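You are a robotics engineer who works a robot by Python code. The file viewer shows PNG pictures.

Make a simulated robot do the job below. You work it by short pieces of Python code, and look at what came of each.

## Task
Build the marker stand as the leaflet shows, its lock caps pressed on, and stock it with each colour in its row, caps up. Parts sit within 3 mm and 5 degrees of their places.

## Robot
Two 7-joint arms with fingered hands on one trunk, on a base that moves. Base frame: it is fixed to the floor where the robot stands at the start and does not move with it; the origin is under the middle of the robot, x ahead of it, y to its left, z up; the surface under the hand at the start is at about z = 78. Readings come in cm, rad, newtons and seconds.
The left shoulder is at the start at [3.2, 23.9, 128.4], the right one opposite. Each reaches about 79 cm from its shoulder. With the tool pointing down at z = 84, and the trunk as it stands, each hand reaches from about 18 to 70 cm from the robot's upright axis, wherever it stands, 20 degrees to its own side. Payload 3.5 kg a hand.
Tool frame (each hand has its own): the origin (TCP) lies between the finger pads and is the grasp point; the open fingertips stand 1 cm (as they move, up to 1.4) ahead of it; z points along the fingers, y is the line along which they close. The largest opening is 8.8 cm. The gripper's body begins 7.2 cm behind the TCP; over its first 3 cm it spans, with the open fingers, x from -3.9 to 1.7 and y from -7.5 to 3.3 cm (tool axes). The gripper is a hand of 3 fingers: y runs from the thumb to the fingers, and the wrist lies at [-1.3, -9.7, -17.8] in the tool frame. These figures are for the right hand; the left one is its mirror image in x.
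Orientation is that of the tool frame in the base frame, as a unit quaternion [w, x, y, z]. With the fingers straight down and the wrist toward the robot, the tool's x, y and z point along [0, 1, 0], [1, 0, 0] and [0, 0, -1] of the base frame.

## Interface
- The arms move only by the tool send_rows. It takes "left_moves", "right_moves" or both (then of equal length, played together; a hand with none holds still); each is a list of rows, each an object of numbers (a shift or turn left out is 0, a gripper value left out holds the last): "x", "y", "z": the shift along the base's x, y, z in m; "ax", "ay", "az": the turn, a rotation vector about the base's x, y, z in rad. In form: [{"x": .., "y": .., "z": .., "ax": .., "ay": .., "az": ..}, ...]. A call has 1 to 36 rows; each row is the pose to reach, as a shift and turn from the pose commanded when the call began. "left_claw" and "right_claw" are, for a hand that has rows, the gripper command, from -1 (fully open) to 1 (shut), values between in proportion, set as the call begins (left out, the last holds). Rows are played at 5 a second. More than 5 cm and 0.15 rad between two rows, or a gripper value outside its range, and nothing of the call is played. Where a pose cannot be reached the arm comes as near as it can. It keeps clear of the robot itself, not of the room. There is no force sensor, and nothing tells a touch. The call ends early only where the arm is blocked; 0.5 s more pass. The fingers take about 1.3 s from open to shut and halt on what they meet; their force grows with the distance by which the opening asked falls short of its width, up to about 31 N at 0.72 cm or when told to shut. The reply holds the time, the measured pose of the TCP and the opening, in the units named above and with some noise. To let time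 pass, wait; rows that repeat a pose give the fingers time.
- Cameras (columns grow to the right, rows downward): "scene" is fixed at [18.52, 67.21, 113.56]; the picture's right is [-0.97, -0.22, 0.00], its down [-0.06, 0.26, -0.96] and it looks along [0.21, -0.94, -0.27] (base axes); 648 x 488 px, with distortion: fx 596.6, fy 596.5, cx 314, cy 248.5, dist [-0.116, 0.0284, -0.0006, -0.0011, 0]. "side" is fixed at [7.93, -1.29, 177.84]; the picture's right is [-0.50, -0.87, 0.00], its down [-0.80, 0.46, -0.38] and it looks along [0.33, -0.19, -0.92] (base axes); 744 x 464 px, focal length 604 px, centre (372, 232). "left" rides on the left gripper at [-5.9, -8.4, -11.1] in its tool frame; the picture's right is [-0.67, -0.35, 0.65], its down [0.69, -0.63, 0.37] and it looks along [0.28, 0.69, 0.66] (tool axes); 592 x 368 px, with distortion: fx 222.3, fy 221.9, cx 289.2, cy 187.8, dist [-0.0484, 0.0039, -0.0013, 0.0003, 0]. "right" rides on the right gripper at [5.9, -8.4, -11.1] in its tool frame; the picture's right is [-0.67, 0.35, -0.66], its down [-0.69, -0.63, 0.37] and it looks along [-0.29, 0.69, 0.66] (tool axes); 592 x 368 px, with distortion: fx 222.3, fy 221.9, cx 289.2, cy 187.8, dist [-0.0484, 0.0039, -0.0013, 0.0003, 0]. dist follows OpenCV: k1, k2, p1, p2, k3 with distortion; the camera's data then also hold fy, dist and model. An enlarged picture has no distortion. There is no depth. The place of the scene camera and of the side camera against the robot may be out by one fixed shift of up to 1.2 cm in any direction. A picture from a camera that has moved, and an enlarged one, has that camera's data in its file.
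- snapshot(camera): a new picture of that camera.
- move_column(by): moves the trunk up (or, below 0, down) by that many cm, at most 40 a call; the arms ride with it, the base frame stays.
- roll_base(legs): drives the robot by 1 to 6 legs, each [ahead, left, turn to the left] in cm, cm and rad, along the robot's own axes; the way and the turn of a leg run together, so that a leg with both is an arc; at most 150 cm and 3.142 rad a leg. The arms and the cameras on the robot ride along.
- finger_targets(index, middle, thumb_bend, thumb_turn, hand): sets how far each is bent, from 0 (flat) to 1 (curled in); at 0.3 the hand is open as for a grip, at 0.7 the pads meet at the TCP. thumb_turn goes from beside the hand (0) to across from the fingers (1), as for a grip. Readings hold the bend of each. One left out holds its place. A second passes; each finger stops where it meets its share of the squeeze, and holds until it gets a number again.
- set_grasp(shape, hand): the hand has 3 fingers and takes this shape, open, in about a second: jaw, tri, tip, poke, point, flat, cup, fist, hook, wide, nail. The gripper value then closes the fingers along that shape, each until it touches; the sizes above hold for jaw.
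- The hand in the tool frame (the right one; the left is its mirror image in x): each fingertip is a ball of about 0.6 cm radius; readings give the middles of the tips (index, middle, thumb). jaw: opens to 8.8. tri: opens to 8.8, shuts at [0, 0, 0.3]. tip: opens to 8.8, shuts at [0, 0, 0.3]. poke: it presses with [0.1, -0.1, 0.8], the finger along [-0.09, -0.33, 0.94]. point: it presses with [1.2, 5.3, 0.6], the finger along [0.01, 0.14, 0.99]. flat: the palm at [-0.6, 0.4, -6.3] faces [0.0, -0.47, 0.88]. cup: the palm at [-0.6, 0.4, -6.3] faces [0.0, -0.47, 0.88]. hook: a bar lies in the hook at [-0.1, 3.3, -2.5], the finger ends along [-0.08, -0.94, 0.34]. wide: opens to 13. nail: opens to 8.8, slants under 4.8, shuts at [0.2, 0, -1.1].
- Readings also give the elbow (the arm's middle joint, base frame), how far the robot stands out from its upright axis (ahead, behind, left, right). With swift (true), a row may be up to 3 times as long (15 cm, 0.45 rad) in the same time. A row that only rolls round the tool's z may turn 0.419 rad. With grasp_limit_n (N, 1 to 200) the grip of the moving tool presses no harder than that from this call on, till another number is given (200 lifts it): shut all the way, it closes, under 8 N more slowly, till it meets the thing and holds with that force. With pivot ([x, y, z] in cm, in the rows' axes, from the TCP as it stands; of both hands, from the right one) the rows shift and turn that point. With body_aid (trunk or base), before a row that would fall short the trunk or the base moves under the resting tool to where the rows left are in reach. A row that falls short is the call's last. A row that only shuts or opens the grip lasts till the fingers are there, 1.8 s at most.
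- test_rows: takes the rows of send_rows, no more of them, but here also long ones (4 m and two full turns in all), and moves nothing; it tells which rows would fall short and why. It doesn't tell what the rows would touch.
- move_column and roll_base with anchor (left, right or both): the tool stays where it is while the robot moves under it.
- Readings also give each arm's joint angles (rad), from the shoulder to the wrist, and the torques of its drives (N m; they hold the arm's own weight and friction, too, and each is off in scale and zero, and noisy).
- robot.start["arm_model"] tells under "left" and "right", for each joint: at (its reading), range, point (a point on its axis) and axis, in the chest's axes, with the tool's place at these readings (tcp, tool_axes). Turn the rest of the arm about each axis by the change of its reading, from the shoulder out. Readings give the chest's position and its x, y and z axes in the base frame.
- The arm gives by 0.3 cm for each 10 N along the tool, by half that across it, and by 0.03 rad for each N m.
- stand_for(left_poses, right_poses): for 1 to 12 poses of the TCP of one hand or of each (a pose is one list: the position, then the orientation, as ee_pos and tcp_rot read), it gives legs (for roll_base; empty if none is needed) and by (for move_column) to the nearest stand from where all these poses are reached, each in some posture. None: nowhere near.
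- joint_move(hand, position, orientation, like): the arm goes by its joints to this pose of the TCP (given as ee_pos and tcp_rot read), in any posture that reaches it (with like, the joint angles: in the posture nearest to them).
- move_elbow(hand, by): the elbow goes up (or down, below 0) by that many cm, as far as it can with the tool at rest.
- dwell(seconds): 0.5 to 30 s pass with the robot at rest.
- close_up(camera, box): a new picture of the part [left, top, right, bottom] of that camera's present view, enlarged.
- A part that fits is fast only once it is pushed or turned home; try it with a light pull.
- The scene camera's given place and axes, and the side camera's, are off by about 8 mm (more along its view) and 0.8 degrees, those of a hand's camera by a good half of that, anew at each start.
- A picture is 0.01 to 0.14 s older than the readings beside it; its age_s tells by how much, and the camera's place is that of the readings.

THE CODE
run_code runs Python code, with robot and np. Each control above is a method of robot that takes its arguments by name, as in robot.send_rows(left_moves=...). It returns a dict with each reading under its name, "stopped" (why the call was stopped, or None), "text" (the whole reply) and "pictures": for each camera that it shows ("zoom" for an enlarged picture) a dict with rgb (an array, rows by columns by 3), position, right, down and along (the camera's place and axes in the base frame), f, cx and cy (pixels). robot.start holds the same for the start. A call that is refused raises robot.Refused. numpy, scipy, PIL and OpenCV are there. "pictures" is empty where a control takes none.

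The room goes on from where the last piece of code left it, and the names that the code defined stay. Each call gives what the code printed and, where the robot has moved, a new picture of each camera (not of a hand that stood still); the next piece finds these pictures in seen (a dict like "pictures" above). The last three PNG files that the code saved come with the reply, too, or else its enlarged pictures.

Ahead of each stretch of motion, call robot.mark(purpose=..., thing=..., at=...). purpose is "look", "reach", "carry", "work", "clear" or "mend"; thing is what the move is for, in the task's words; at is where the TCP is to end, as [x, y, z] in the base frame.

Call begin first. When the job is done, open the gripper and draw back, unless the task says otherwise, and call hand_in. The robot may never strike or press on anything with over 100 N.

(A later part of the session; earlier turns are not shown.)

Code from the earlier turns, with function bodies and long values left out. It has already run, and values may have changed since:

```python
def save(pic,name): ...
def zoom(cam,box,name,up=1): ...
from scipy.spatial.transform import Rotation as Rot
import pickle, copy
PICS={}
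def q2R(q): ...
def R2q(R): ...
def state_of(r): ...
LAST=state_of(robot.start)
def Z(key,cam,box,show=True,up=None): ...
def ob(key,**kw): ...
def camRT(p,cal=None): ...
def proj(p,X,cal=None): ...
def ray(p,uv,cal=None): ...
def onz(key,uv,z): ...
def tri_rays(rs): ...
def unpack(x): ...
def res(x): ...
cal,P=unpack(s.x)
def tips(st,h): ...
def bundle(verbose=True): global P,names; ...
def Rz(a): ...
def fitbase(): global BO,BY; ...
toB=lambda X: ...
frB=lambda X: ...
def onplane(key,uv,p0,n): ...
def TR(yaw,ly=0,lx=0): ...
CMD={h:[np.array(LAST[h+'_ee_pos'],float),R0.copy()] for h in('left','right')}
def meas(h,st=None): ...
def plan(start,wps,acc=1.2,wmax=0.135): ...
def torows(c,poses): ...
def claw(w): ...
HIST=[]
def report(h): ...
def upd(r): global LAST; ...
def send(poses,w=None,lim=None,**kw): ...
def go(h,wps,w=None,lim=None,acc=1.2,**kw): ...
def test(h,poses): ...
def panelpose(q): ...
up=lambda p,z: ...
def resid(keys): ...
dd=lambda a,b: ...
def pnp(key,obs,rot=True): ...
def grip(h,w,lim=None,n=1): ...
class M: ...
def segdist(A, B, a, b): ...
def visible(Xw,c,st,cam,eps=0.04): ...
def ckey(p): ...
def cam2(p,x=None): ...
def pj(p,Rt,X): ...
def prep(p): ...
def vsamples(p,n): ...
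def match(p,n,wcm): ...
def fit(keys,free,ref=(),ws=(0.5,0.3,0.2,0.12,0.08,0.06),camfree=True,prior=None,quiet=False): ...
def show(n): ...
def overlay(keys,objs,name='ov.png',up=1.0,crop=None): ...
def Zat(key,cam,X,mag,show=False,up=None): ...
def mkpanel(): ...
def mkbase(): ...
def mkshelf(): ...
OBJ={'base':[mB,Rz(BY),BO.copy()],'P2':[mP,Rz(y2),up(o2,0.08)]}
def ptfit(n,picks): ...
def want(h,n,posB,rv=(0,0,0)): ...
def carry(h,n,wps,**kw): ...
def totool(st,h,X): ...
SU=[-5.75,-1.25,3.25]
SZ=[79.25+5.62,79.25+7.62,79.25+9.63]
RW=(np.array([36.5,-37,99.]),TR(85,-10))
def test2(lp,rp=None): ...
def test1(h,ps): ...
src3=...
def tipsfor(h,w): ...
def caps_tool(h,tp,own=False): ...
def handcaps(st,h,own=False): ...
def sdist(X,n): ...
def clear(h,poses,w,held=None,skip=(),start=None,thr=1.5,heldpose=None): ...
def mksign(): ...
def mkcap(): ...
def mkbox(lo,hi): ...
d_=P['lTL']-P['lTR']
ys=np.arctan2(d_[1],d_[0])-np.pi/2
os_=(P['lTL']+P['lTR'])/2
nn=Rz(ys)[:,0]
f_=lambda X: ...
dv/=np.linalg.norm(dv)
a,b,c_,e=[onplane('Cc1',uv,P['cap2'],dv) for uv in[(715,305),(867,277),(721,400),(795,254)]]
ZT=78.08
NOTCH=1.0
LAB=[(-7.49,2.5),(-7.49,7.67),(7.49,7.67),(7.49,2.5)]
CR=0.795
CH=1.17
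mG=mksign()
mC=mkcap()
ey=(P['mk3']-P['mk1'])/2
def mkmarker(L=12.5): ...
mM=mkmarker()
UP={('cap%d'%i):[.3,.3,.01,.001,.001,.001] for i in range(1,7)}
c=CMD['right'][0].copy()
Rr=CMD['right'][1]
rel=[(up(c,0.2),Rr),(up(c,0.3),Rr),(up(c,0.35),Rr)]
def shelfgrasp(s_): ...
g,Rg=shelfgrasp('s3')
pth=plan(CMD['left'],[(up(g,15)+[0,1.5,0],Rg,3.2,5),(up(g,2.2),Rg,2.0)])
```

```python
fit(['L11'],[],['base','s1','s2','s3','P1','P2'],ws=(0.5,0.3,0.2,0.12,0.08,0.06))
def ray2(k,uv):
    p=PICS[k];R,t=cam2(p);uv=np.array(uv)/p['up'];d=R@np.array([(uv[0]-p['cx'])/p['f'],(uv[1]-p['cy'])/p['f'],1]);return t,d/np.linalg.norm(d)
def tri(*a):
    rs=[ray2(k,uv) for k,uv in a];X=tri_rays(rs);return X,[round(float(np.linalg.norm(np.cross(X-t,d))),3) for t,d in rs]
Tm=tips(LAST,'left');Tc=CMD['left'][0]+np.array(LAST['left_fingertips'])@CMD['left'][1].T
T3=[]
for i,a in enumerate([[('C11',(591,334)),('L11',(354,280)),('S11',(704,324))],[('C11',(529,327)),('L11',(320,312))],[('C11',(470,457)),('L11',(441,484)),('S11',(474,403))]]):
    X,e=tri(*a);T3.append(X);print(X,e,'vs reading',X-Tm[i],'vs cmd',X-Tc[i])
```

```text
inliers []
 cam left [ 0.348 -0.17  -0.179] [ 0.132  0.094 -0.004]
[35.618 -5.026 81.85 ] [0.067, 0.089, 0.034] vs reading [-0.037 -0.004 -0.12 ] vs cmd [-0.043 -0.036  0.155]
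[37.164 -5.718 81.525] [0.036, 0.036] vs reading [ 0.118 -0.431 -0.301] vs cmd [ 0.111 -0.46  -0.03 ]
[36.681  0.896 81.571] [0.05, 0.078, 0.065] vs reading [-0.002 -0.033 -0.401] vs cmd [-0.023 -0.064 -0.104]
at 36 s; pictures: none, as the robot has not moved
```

```python
r=go('left',[(g+[0,0.05,-0.03],Rg,1.0)])
Zat('C12','scene',g+[0,0,1],6,True)
r=grip('left',0,lim=15)
Z('L12','left',[190,100,520,340]);Zat('C13','scene',g+[0,0,1],3.3);Zat('S13','side',g,3)
fit(['L12','C13','S13'],['s3'],['base','s1','s2','P1','P2'],ws=(0.4,0.3,0.2,0.12,0.08,0.06));print(OBJ['s3'][2])
```

```text
left t 36.8 pos [36.25 -1.98 79.71] err [-0.183  0.048 -0.015] rot err [0.234 0.104 0.132] w 4.8 tips [[-0.5, 2.97, 0.26], [0.91, 3.11, 0.4], [-0.01, -3.05, 0.28]] elbow [17.89, 27.44, 102.07] chest [-1.94, -0.18, 128.01]
left t 37.9 pos [36.25 -1.95 79.71] err [-0.183  0.078 -0.015] rot err [0.234 0.104 0.132] w 3.55 tips [[-0.56, 2.33, 0.29], [0.94, 2.41, 0.32], [0.01, -2.58, 0.22]] elbow [17.89, 27.44, 102.07] chest [-1.94, -0.16, 128.01]
inliers [('L12', 's3', 330, 0.99), ('C13', 's3', 409, 0.98), ('S13', 's3', 365, 0.95)]
 cam left [ 0.265 -0.033 -0.238] [ 0.055  0.127 -0.131]
 cam scene [ 0.011 -0.012  0.009] [-0.006 -0.038 -0.015]
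s3 in stand frame [-0.919 15.075 79.195] rotvec deg [ -0.127  -0.25  -85.427]
[36.563 -1.971 79.195]
at 38 s; pictures: scene, left, side, C12.png, L12.png
```

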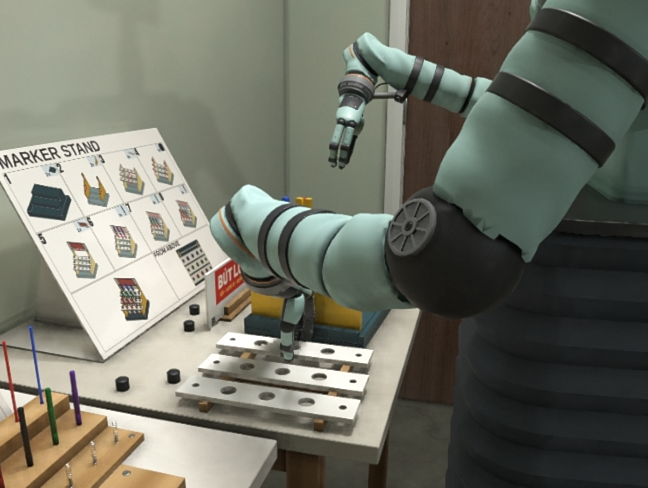

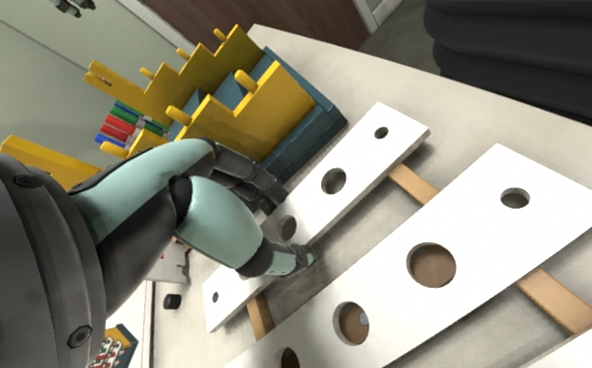

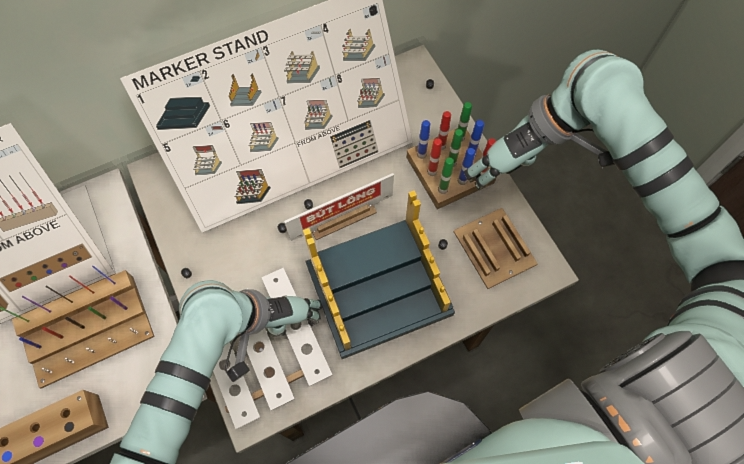

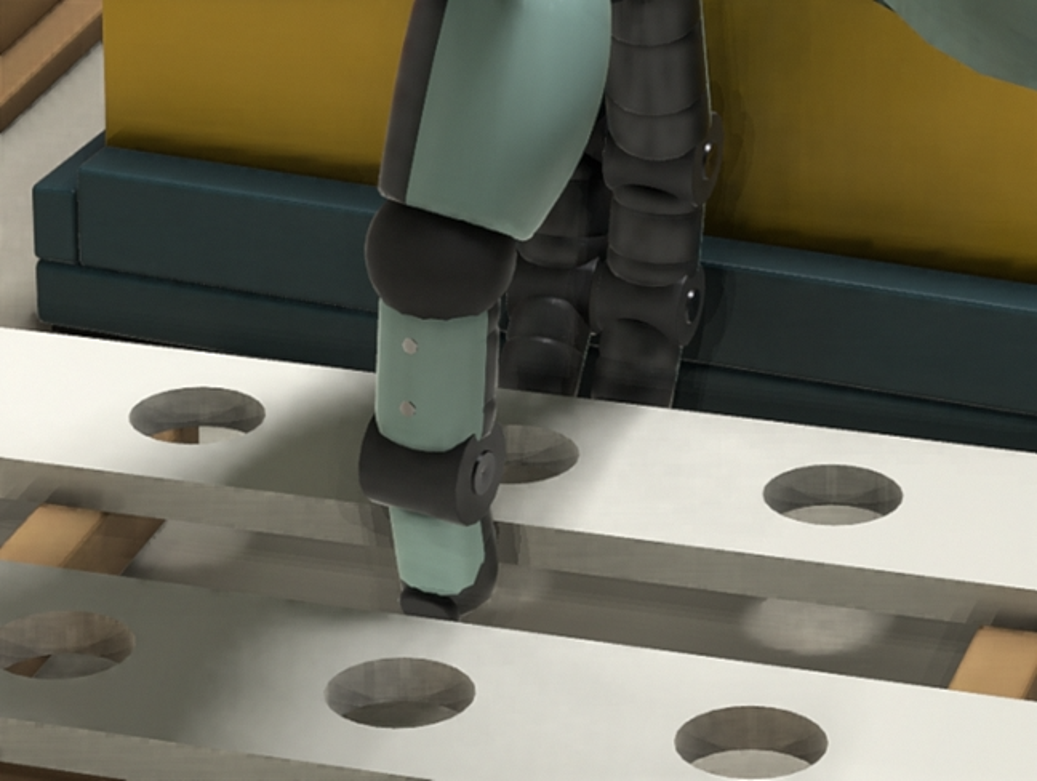

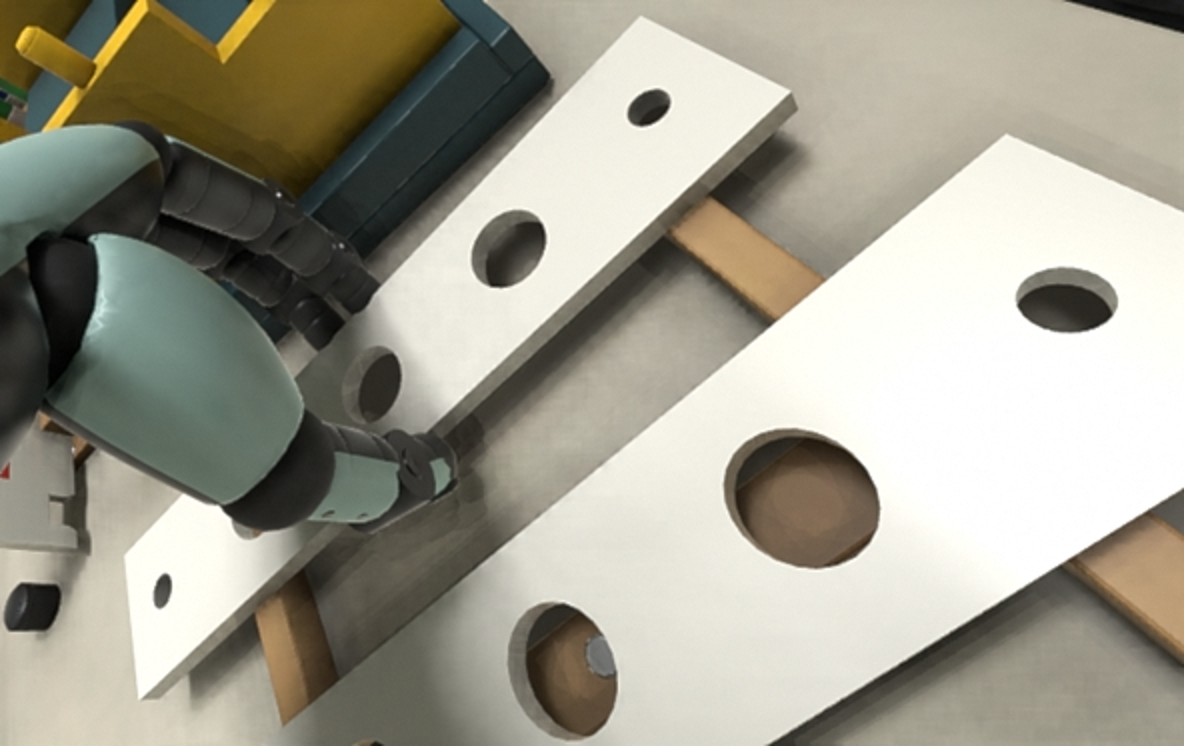

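```python
c=CMD['left'][0].copy();Rc=CMD['left'][1]
def shelfpath(s_,i,zt,hov=0.9):
    c=CMD['left'][0].copy();Rc=CMD['left'][1]
    e=want('left',s_,[SU[i]+0.04,0,SZ[i]+1.5+hov]);rv=Rot.from_matrix(e[1]@Rc.T).as_rotvec();part=lambda f:Rot.from_rotvec(rv*f).as_matrix()@Rc
    mid=frB([SU[i]-0.5,11.5,zt]);mid[:2]=mid[:2] if c[1]<1 else frB([SU[i]-0.5,13.5,zt])[:2]
    return plan(CMD['left'],[(up(c,1.5),None,1.0,0.5),(np.array([c[0]-1,c[1]+0.7,zt-1.0]),part(0.12),2.4,2.5),(mid,part(0.6),3.0,3.0),(up(frB([SU[i]-0.2,3.5,0]),zt-0.5),e[1],2.6,2.0),(e[0],e[1],1.5)])
pth=shelfpath('s3',0,90.0)
clear('left',pth,4.0,held='s3');test1('left',pth);
```

```text
rows 19 clearances {('hand', 'base'): (0.73, 0, 'seg7'), ('hand', 's2'): (1.4, 0, 'seg11'), ('hand', 'P1'): (0.84, 0, 'seg9'), ('hand', 'table'): (1.0, 0, 'seg0'), ('held', 'table'): (1.35, 0), ('held', 'P2'): (0.45, 18), ('held', 'P1'): (0.48, 18)}
every row is in reach
at 38 s; pictures: scene, side
```

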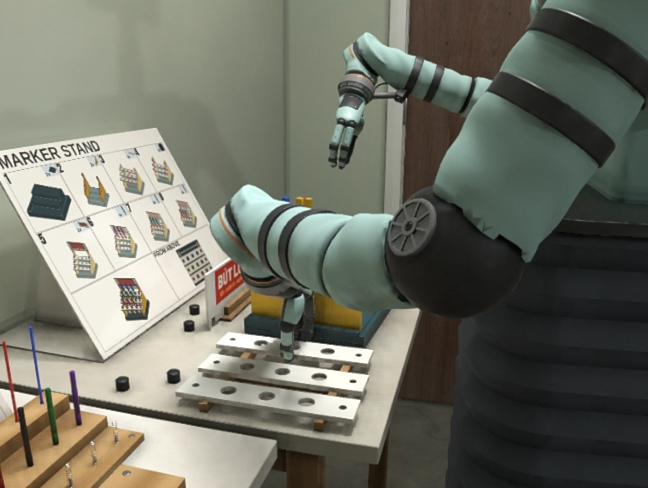

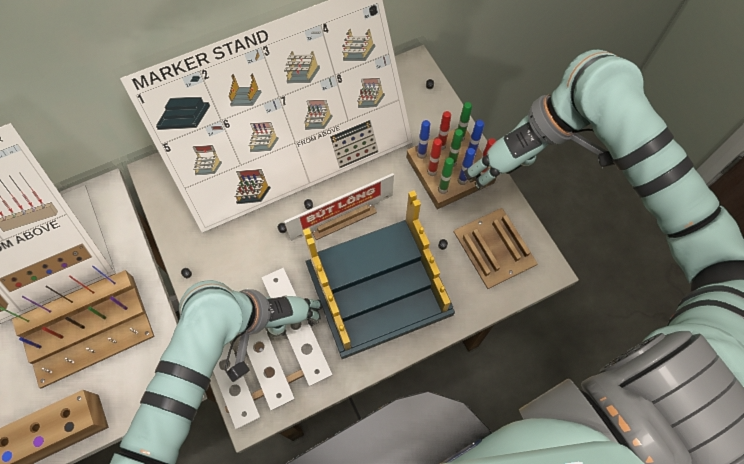

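```python
def carryp(h,n,pth,**kw):
    c0=copy.deepcopy(CMD[h]);r=send({h:pth},**kw);D=CMD[h][1]@c0[1].T
    OBJ[n]=[OBJ[n][0],D@OBJ[n][1],CMD[h][0]+D@(OBJ[n][2]-c0[0])];return r
pth=shelfpath('s3',0,90.3,1.5)
clear('left',pth[:-3],4.0,held='s3');r=test1('left',pth)
assert 'every row' in r['text']
robot.mark(purpose='carry',thing='first shelf',at=[float(x) for x in want('left','s3',[SU[0],0,SZ[0]])[0]])
r=carryp('left','s3',pth)
def look(n,X,tag,mags=dict(scene=3,side=3.3,left=1.3,right=2.2),ref=('base','P1','P2'),ws=(0.6,0.4,0.25,0.15,0.1,0.06),prior=None,ov=True,up_=0.8,free=None):
    keys=[]
    for c,mg in mags.items(): Zat(tag+c,c,X,mg);keys.append(tag+c)
    fit(keys,free or [n],[x for x in ref if x!=n],ws=ws,prior=prior)
    if ov:
        overlay(keys[:2],[n]+list(ref)[:3],'ov1.png',up=up_)
        if keys[2:]: overlay(keys[2:],[n]+list(ref)[:3],'ov2.png',up=up_)
    return keys
look('s3',OBJ['s3'][2],'a14',up_=1)
```

```text
rows 16 clearances {('hand', 'base'): (0.73, 0, 'seg7'), ('hand', 's2'): (1.4, 0, 'seg11'), ('hand', 'P1'): (0.84, 0, 'seg9'), ('hand', 'table'): (1.0, 0, 'seg0'), ('held', 'table'): (1.35, 0)}
every row is in reach
left t 43.2 pos [ 29.74 -16.38  88.48] err [-0.035 -0.012  0.081] rot err [ 0.209 -0.105 -0.278] w 3.36 tips [[-0.56, 2.33, 0.29], [0.96, 2.24, 0.3], [0.02, -2.39, 0.23]] elbow [23.87, 15.0, 108.03] chest [-1.89, -0.14, 127.83]
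inliers [('a14scene', 's3', 356, 0.98), ('a14side', 's3', 117, 0.93), ('a14left', 's3', 332, 0.94), ('a14right', 's3', 375, 0.99)]
 cam right [-0.034 -0.086 -0.125] [-0.074 -0.001 -0.012]
 cam left [ 0.003  0.045 -0.037] [-0.18   0.197  0.078]
s3 in stand frame [-5.77   0.041 87.779] rotvec deg [-0.539  0.21  -1.866]
at 43 s; pictures: scene, left, side, ov1.png, ov2.png
```

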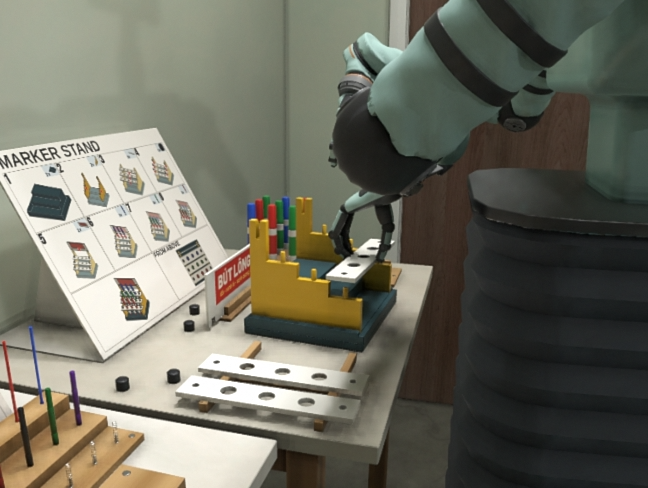

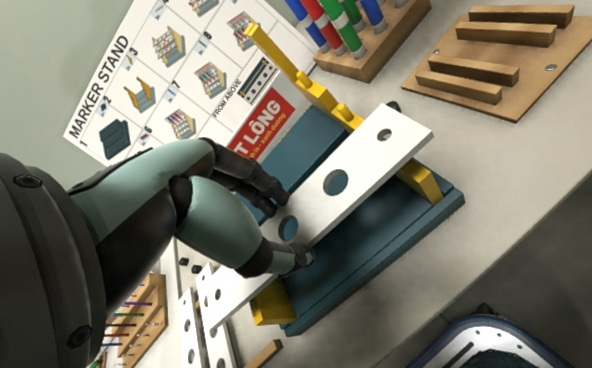

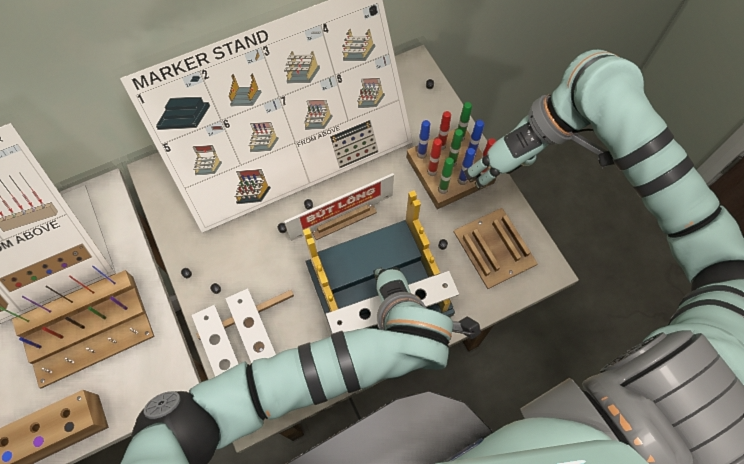

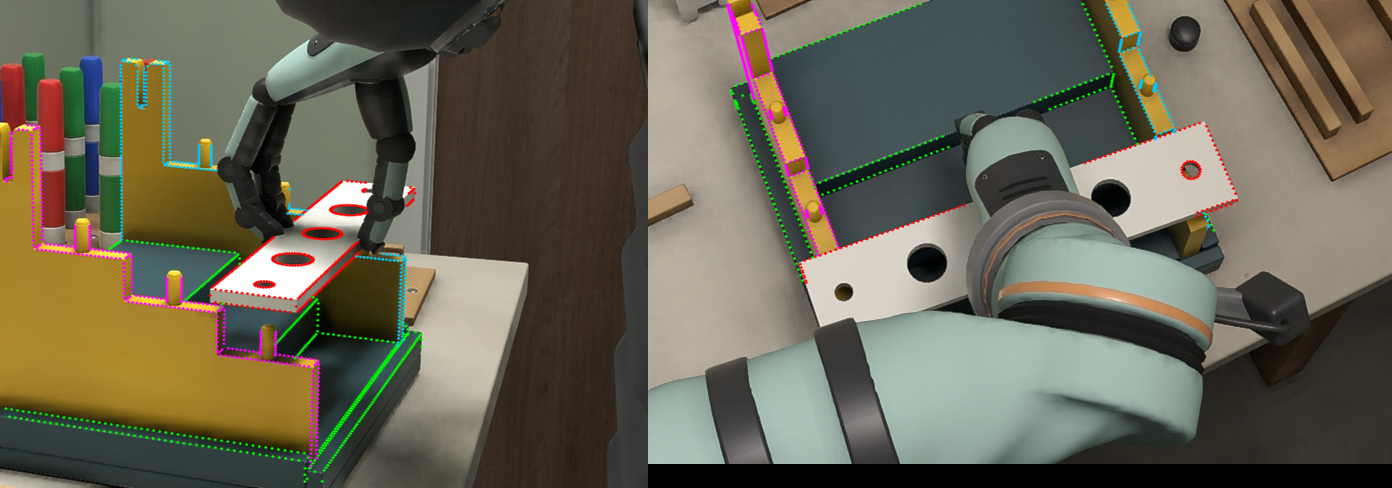

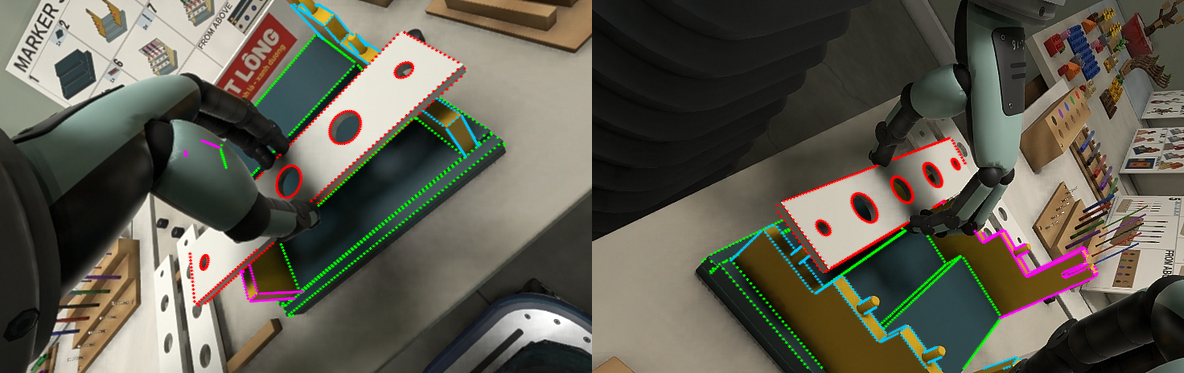

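```python
def pin(n,i,z=1.5): m,R,t=OBJ[n];return t+R@np.array([SU[i],0,[5.62,7.62,9.63][i]+z])
def shelftarget(i):
    a,b=toB(pin('P1',i)),toB(pin('P2',i));d=a-b
    return (a+b)/2-[0,0,1.5],(0,0,np.degrees(np.arctan2(d[1],d[0]))-90)
def holeerr(s_,i):
    m,R,t=OBJ[s_];e=[(t+R@np.array([0,v,0])-pin(n,i))@Rz(BY) for v,n in((8.5,'P1'),(-8.5,'P2'))];print('holes vs pins',e);return np.array(e)
def seat(s_,i,tag):
    T,rv=shelftarget(i)
    a=want('left',s_,up(T,2.4),rv);b=want('left',s_,up(T,1.75),rv)
    r=carry('left',s_,[(a[0],a[1],0.5,0.2),(b[0],b[1],0.5)])
    look(s_,OBJ[s_][2],tag,ws=(0.25,0.15,0.1,0.06),ov=False);e=holeerr(s_,i)
    if np.linalg.norm(e[:,:2],axis=1).max()>0.2: print('not lined up');return
    a=want('left',s_,up(T,1.5),rv);b=want('left',s_,up(T,-0.12),rv)
    r=carry('left',s_,[(a[0],a[1],0.3,0.05),(b[0],b[1],0.45)])
    print(LAST['left_joint torques'],HIST[-2]['left_joint torques'])
    look(s_,OBJ[s_][2],tag+'b',ws=(0.4,0.25,0.15,0.1,0.06),ov=False);holeerr(s_,i);overlay([tag+'bscene',tag+'bright'],[s_],up=1)
seat('s3',0,'a15')
```

```text
left t 44.2 pos [ 29.62 -16.5   87.38] err [-0.218 -0.089  0.132] rot err [-0.068 -0.086 -0.039] w 3.36 tips [[-0.56, 2.33, 0.29], [0.96, 2.24, 0.3], [0.02, -2.39, 0.23]] elbow [23.92, 14.16, 108.73] chest [-1.89, -0.14, 127.87]
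inliers [('a15scene', 's3', 358, 0.98), ('a15side', 's3', 112, 0.96), ('a15left', 's3', 314, 0.97), ('a15right', 's3', 382, 0.98)]
 cam right [-0.039 -0.087 -0.116] [-0.086 -0.012 -0.014]
 cam left [ 0.082  0.174 -0.017] [-0.175  0.235  0.117]
s3 in stand frame [-5.77  -0.049 86.516] rotvec deg [-0.265 -0.13   0.345]
holes vs pins [array([-0.116, -0.036,  0.115]), array([-0.016, -0.079,  0.16 ])]
left t 45.6 pos [ 29.81 -16.45  85.81] err [-0.102 -0.082  0.32 ] rot err [ 0.073  0.039 -0.11 ] w 3.31 tips [[-0.49, 2.17, 0.3], [0.98, 2.35, 0.18], [0.02, -2.39, 0.23]] elbow [23.95, 14.35, 108.29] chest [-1.92, -0.13, 127.88]
[8.32, -2.55, 4.22, 2.67, -0.3, -0.25, -0.16] [7.9, -3.04, 4.67, 3.37, -0.36, -0.22, -0.16]
inliers [('a15bscene', 's3', 346, 0.99), ('a15bside', 's3', 113, 0.93), ('a15bleft', 's3', 321, 0.9), ('a15bright', 's3', 364, 0.99)]
 cam right [-0.009 -0.106 -0.105] [-0.071  0.029  0.027]
 cam left [ 0.082  0.051 -0.203] [-0.143  0.184  0.021]
s3 in stand frame [-5.636 -0.047 84.904] rotvec deg [-0.141 -0.094 -0.177]
holes vs pins [array([ 0.096, -0.034, -1.478]), array([ 0.042, -0.078, -1.47 ])]
at 46 s; pictures: scene, left, side, ov.png
```

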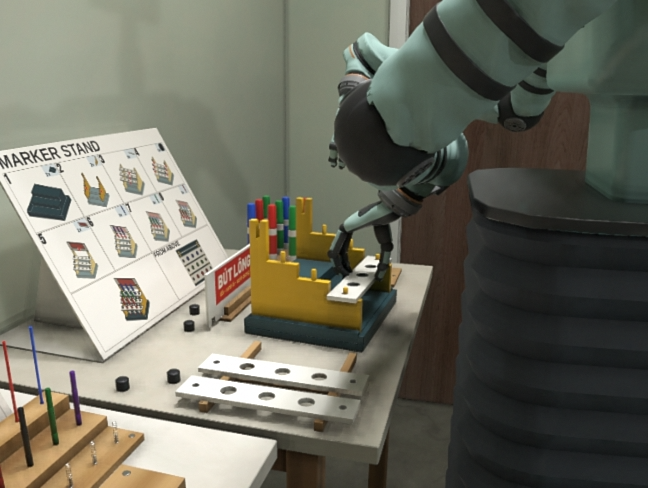

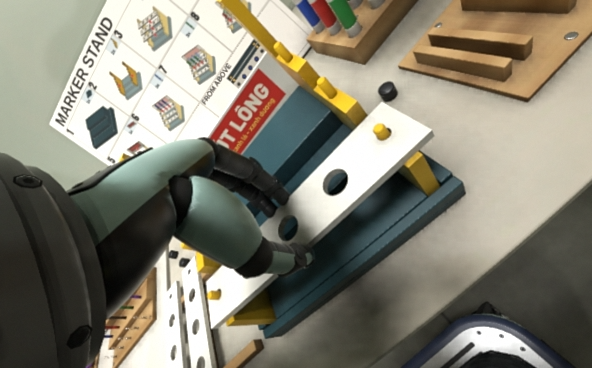

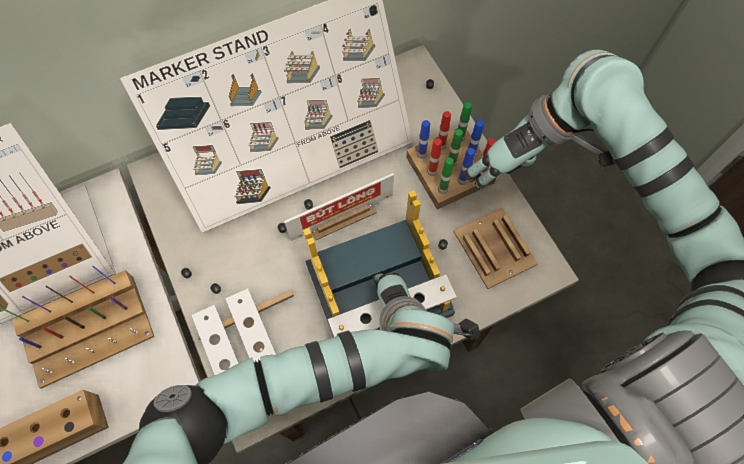

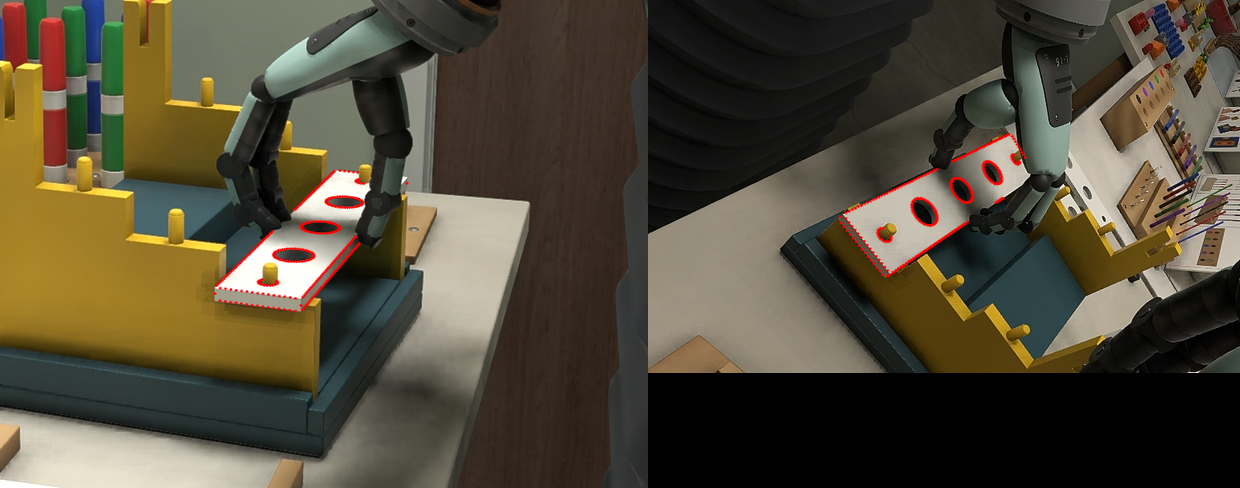

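```python
def toshelf(s_,i,zt,w):
    c=CMD['left'][0].copy();Rc=CMD['left'][1];g,Rg=shelfgrasp(s_);g=g+[0,0.0,-0.02]
    rel=[(up(c,0.1),Rc),(up(c,0.15),Rc)]
    rv=Rot.from_matrix(Rg@Rc.T).as_rotvec();part=lambda f:Rot.from_rotvec(rv*f).as_matrix()@Rc
    pth=plan(rel[-1],[(up(c,3.0),None,1.5,1.5),(frB([SU[i],8.5,zt]),part(0.4),3.2,4),(np.array([g[0]-0.3,g[1]-0.5,zt-2.5]),Rg,3.2,4),(up(g,1.6),Rg,2.0)])
    clear('left',pth[1:]+[(g,Rg)],w,start=pth[0]);r=test1('left',rel+pth)
    return rel,pth,g,Rg,('every row' in r['text'])
rel,pth,g,Rg,ok=toshelf('s2',0,91.5,4.6)
if ok:
    robot.mark(purpose='clear',thing='first shelf',at=[float(x) for x in pth[3][0]])
    r=send({'left':rel},{'left':4.6})
    robot.mark(purpose='reach',thing='second shelf',at=[float(x) for x in g])
    r=send({'left':pth})
    Z('L16','left',[190,100,520,340]);Zat('C16','scene',g+[0,0,2],5,True)
    fit(['L16'],[],['base','s1','s2','s3','P1','P2'],ws=(0.5,0.3,0.2,0.12,0.08,0.06))
    def camtool(h,k):
        R,t=cam2(PICS[k]);return (t-CMD[h][0])@CMD[h][1]
    print(camtool('left','L16'))
    print('earlier',(cam2(PICS['L11'])[1]-(shelfgrasp('s2')[0]*0+np.array([36.433,-2.078,81.955])))@TR(-95.29),(cam2(PICS['L12'])[1]-np.array([36.433,-2.028,79.725]))@TR(-95.29))
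```

```text
rows 19 clearances {('hand', 's3'): (0.84, 0, 'seg10'), ('hand', 's1'): (0.18, 18, 'seg11'), ('hand', 's2'): (0.24, 18, 'seg0'), ('hand', 'table'): (0.75, 18, 'seg0')}
every row is in reach
left t 46.4 pos [ 29.83 -16.49  85.83] err [-0.082 -0.122  0.19 ] rot err [ 0.16   0.114 -0.109] w 3.89 tips [[-0.54, 2.49, 0.35], [1.01, 2.59, 0.44], [0.03, -2.65, 0.38]] elbow [23.95, 14.35, 108.29] chest [-1.89, -0.13, 127.87]
left t 50.6 pos [36.04  4.81 81.36] err [-0.024 -0.104  0.028] rot err [ 0.006  0.114 -0.008] w 4.57 tips [[-0.45, 2.92, 0.36], [0.99, 2.93, 0.36], [0.06, -3.0, 0.3]] elbow [33.62, 26.28, 125.27] chest [-1.92, -0.19, 128.0]
inliers []
 cam left [ 0.32  -0.05  -0.143] [ 0.195  0.165 -0.085]
[ -5.982  -8.918 -10.874]
earlier [ -6.038  -8.942 -11.087] [ -6.114  -8.95  -10.999]
at 51 s; pictures: scene, left, side, L16.png, C16.png
```

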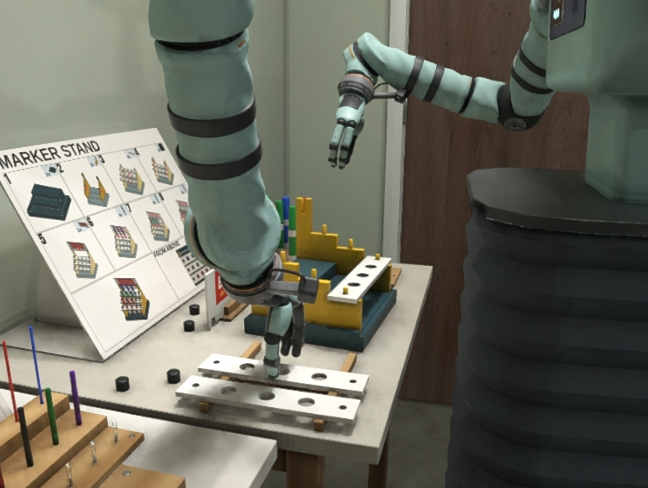

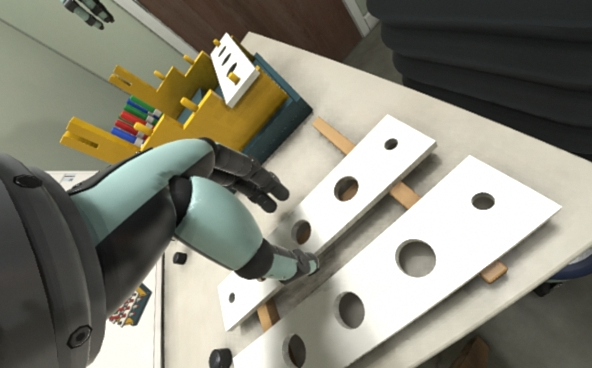

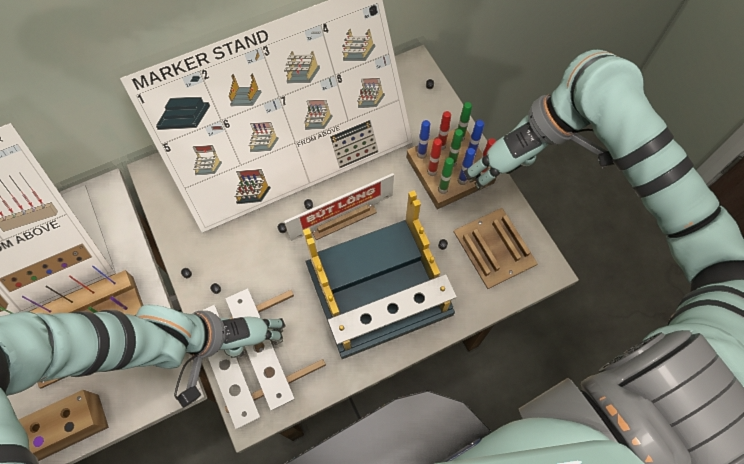

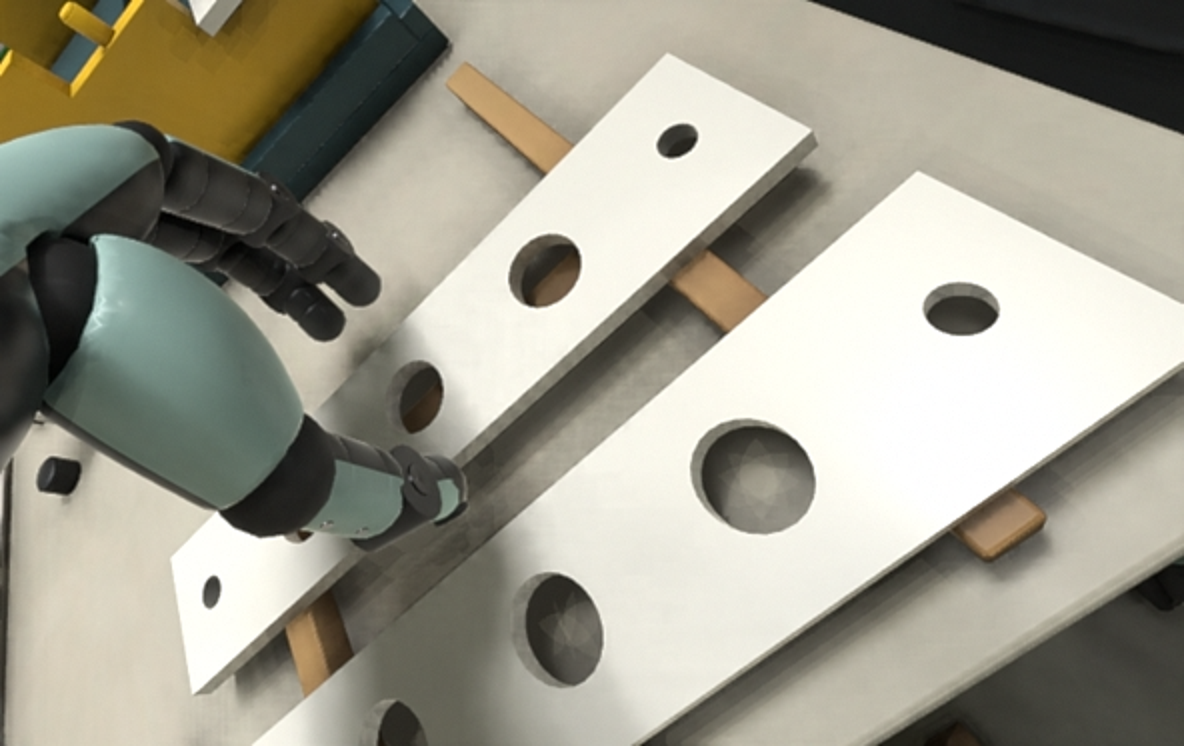

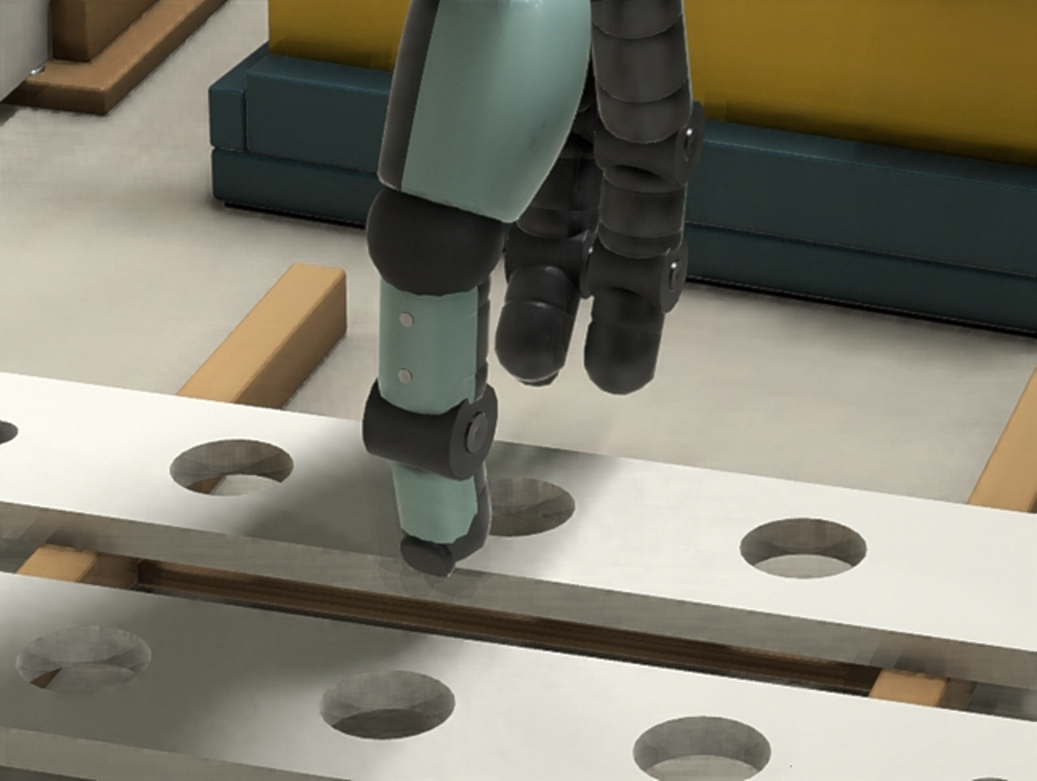

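```python
r=go('left',[(g+[0,0.02,0.06],Rg,1.0)])
r=grip('left',0,lim=15)
look('s2',OBJ['s2'][2],'a17',mags=dict(scene=3.3,side=3.3,left=1.4),ref=('base','P1','P2','s1'),ws=(0.3,0.2,0.1,0.06),ov=False)
pth=shelfpath('s2',1,92.3,1.5)
clear('left',pth[:-3],4.0,held='s2');r=test1('left',pth)
assert 'every row' in r['text'] and 3.2<LAST['left_grip_width']<4.0
robot.mark(purpose='carry',thing='second shelf',at=[float(x) for x in want('left','s2',[SU[1],0,SZ[1]])[0]])
r=carryp('left','s2',pth)
ks=look('s2',OBJ['s2'][2],'a18',ov=False);holeerr('s2',1);overlay([ks[0],ks[3]],['s2','s3'],up=1)
```

```text
left t 51.6 pos [35.95  4.92 79.81] err [-0.114 -0.014  0.018] rot err [-0.109  0.12   0.221] w 4.57 tips [[-0.45, 2.92, 0.36], [0.99, 2.93, 0.36], [0.06, -3.0, 0.3]] elbow [33.24, 26.41, 123.74] chest [-1.92, -0.21, 128.0]
left t 52.9 pos [35.98  4.94 80.  ] err [-0.084  0.006  0.208] rot err [-0.109  0.12   0.221] w 3.32 tips [[-0.57, 2.3, 0.34], [0.93, 2.34, 0.26], [0.04, -2.38, 0.32]] elbow [33.27, 26.17, 123.82] chest [-1.92, -0.21, 128.0]
inliers [('a17scene', 's2', 413, 0.99), ('a17side', 's2', 318, 0.94), ('a17left', 's2', 330, 0.98)]
 cam left [ 0.337 -0.004 -0.252] [ 0.131  0.142 -0.239]
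 cam scene [ 0.011 -0.009  0.011] [ 0.007 -0.055 -0.038]
s2 in stand frame [-2.256 21.871 79.255] rotvec deg [  0.042  -0.395 -84.975]
rows 17 clearances {('hand', 's1'): (0.5, 0, 'seg11'), ('hand', 'table'): (1.06, 0, 'seg0'), ('held', 'table'): (1.37, 0)}
every row is in reach
left t 57.4 pos [ 34.   -17.08  90.55] err [-0.186 -0.104  0.143] rot err [ 0.119  0.224 -0.287] w 3.27 tips [[-0.62, 2.29, 0.23], [0.92, 2.37, 0.42], [0.15, -2.38, 0.21]] elbow [28.29, 14.37, 113.75] chest [-1.95, -0.32, 128.0]
inliers [('a18scene', 's2', 363, 0.99), ('a18side', 's2', 68, 1.0), ('a18left', 's2', 318, 0.95), ('a18right', 's2', 366, 1.0)]
 cam right [ 0.011 -0.078 -0.132] [-0.064  0.09  -0.004]
 cam left [ 0.084  0.001 -0.108] [-0.173  0.158  0.044]
s2 in stand frame [-1.341 -0.13  89.857] rotvec deg [-1.107  1.118 -3.641]
holes vs pins [array([ 0.4  , -0.151,  1.331]), array([-0.677, -0.142,  1.633])]
at 57 s; pictures: scene, left, side, ov.png
```

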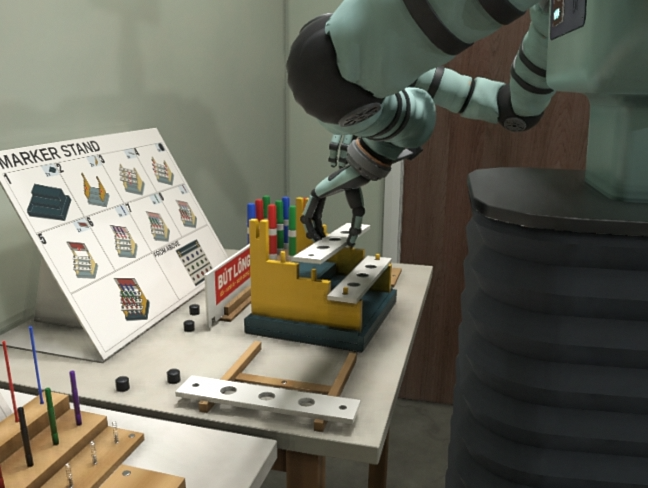

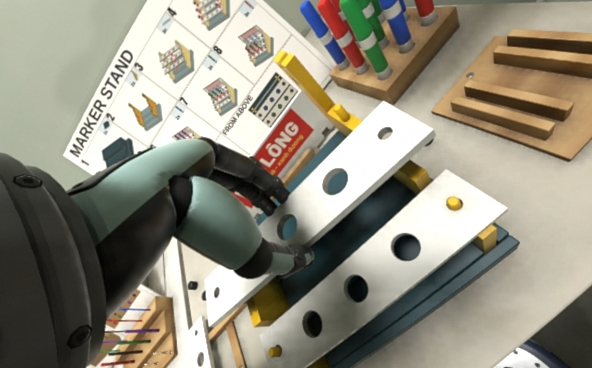

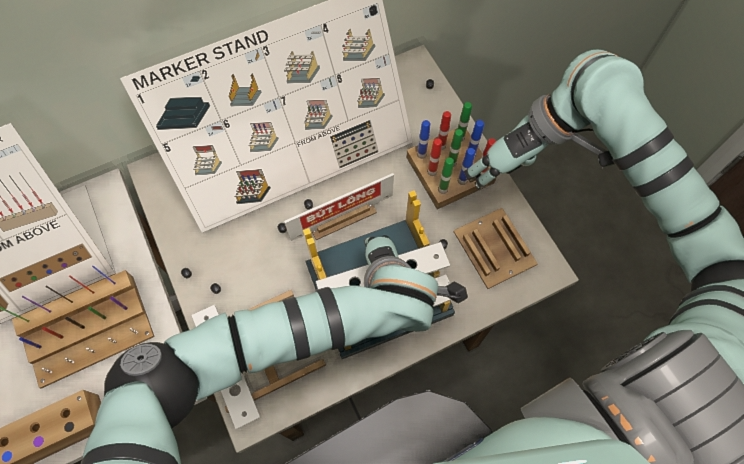

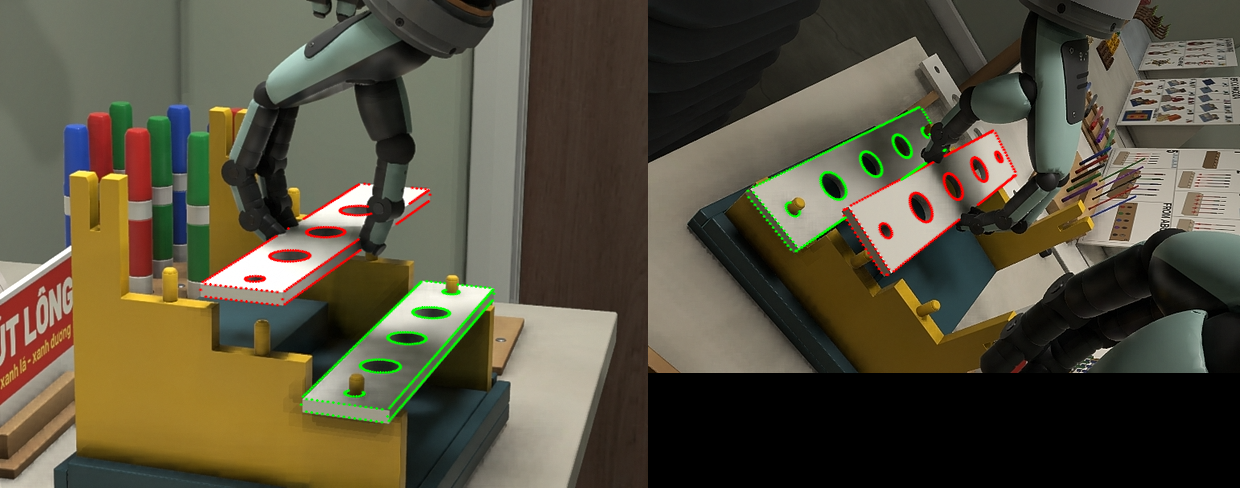

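```python
seat('s2',1,'a19')
```

```text
left t 58.3 pos [ 34.22 -16.89  89.41] err [-0.112 -0.04   0.232] rot err [0.105 0.025 0.134] w 3.23 tips [[-0.62, 2.29, 0.23], [0.92, 2.37, 0.42], [-0.02, -2.41, 0.16]] elbow [27.46, 13.37, 112.87] chest [-1.95, -0.32, 127.99]
inliers [('a19scene', 's2', 359, 0.98), ('a19side', 's2', 65, 0.98), ('a19left', 's2', 330, 0.96), ('a19right', 's2', 413, 0.99)]
 cam right [ 0.01  -0.091 -0.118] [-0.068  0.09   0.03 ]
 cam left [ 0.082  0.142 -0.048] [-0.178  0.233 -0.027]
s2 in stand frame [-1.251  0.043 88.677] rotvec deg [-0.112 -0.492  1.414]
holes vs pins [array([-0.258,  0.039,  0.304]), array([0.161, 0.015, 0.302])]
not lined up
at 58 s; pictures: scene, left, side, 210_zoom.png, 212_zoom.png, 214_zoom.png
```

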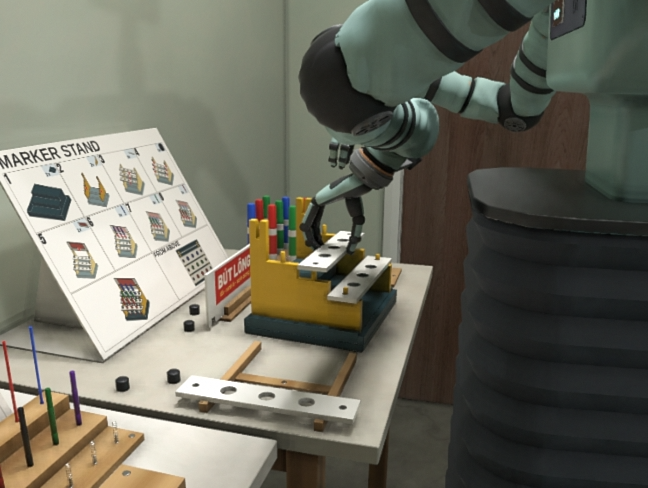

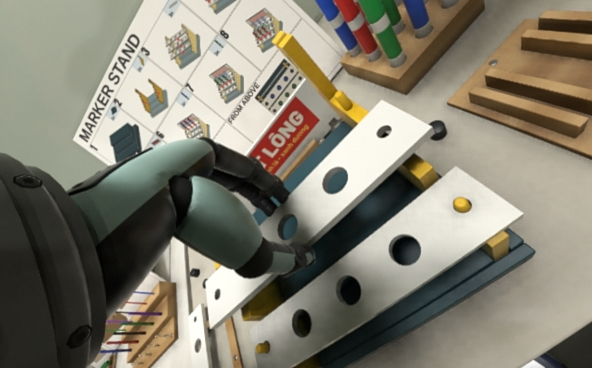

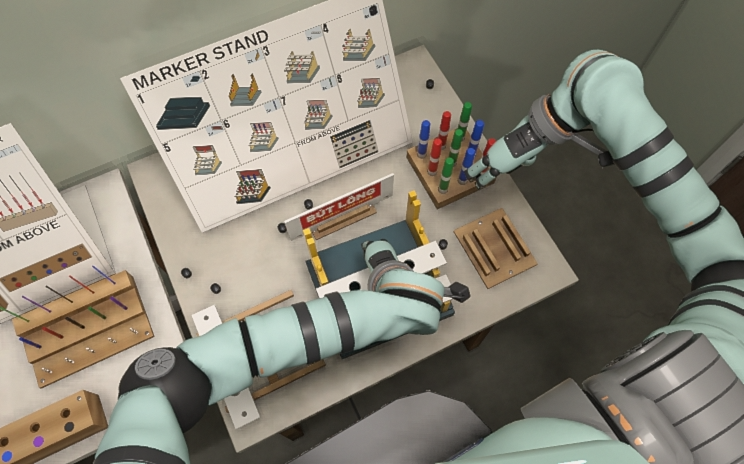

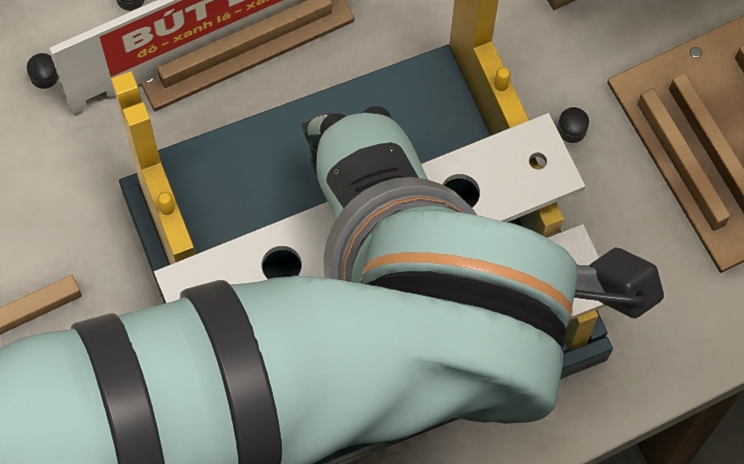

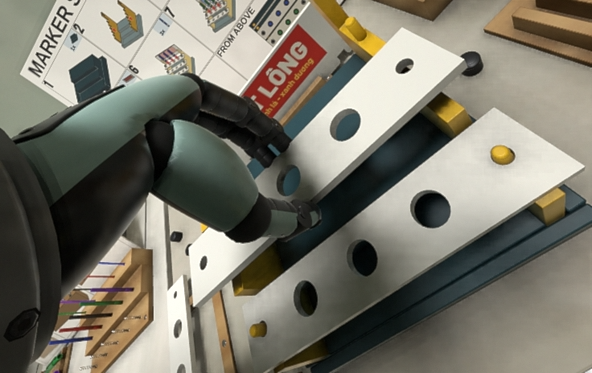

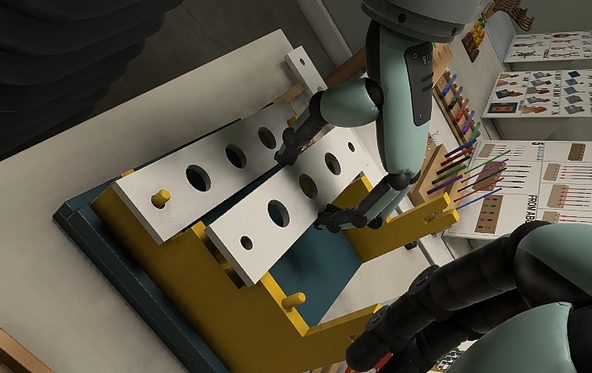

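```python
def lower(s_,i,tag):
    T,rv=shelftarget(i)
    a=want('left',s_,up(T,1.65),rv);b=want('left',s_,up(T,-0.1),rv)
    r=carryp('left',s_,[a,a]+plan(a,[(b[0],b[1],0.45)]))
    print(LAST['left_joint torques'],HIST[-2]['left_joint torques'])
    look(s_,OBJ[s_][2],tag+'b',ws=(0.4,0.25,0.15,0.1,0.06),ov=False);holeerr(s_,i);overlay([tag+'bscene',tag+'bright'],[s_],up=1)
lower('s2',1,'a20')
```

```text
left t 60.0 pos [ 34.27 -17.02  87.48] err [-0.109 -0.131  0.207] rot err [-0.104  0.135  0.083] w 1.67 tips [[-0.44, 0.68, 0.09], [0.88, 1.03, 0.03], [-0.14, -0.23, -0.21]] elbow [27.01, 13.3, 112.56] chest [-1.98, -0.3, 127.99]
[8.82, -1.37, 4.69, 2.34, -0.33, -0.27, -0.08] [9.4, -0.97, 4.99, 2.71, -0.4, -0.21, -0.11]
inliers [('a20bscene', 's2', 126, 0.58), ('a20bside', 's2', 16, 0.5), ('a20bleft', 's2', 191, 0.5), ('a20bright', 's2', 211, 0.55)]
 cam right [ 0.034 -0.097 -0.084] [-0.062  0.129  0.022]
 cam left [ 0.17   0.146 -0.059] [-0.053  0.114 -0.023]
s2 in stand frame [-1.464  0.024 87.287] rotvec deg [-3.79   0.116 -1.765]
holes vs pins [array([ 0.   , -0.001, -1.632]), array([-0.523,  0.016, -0.544])]
at 60 s; pictures: scene, left, side, ov.png
```

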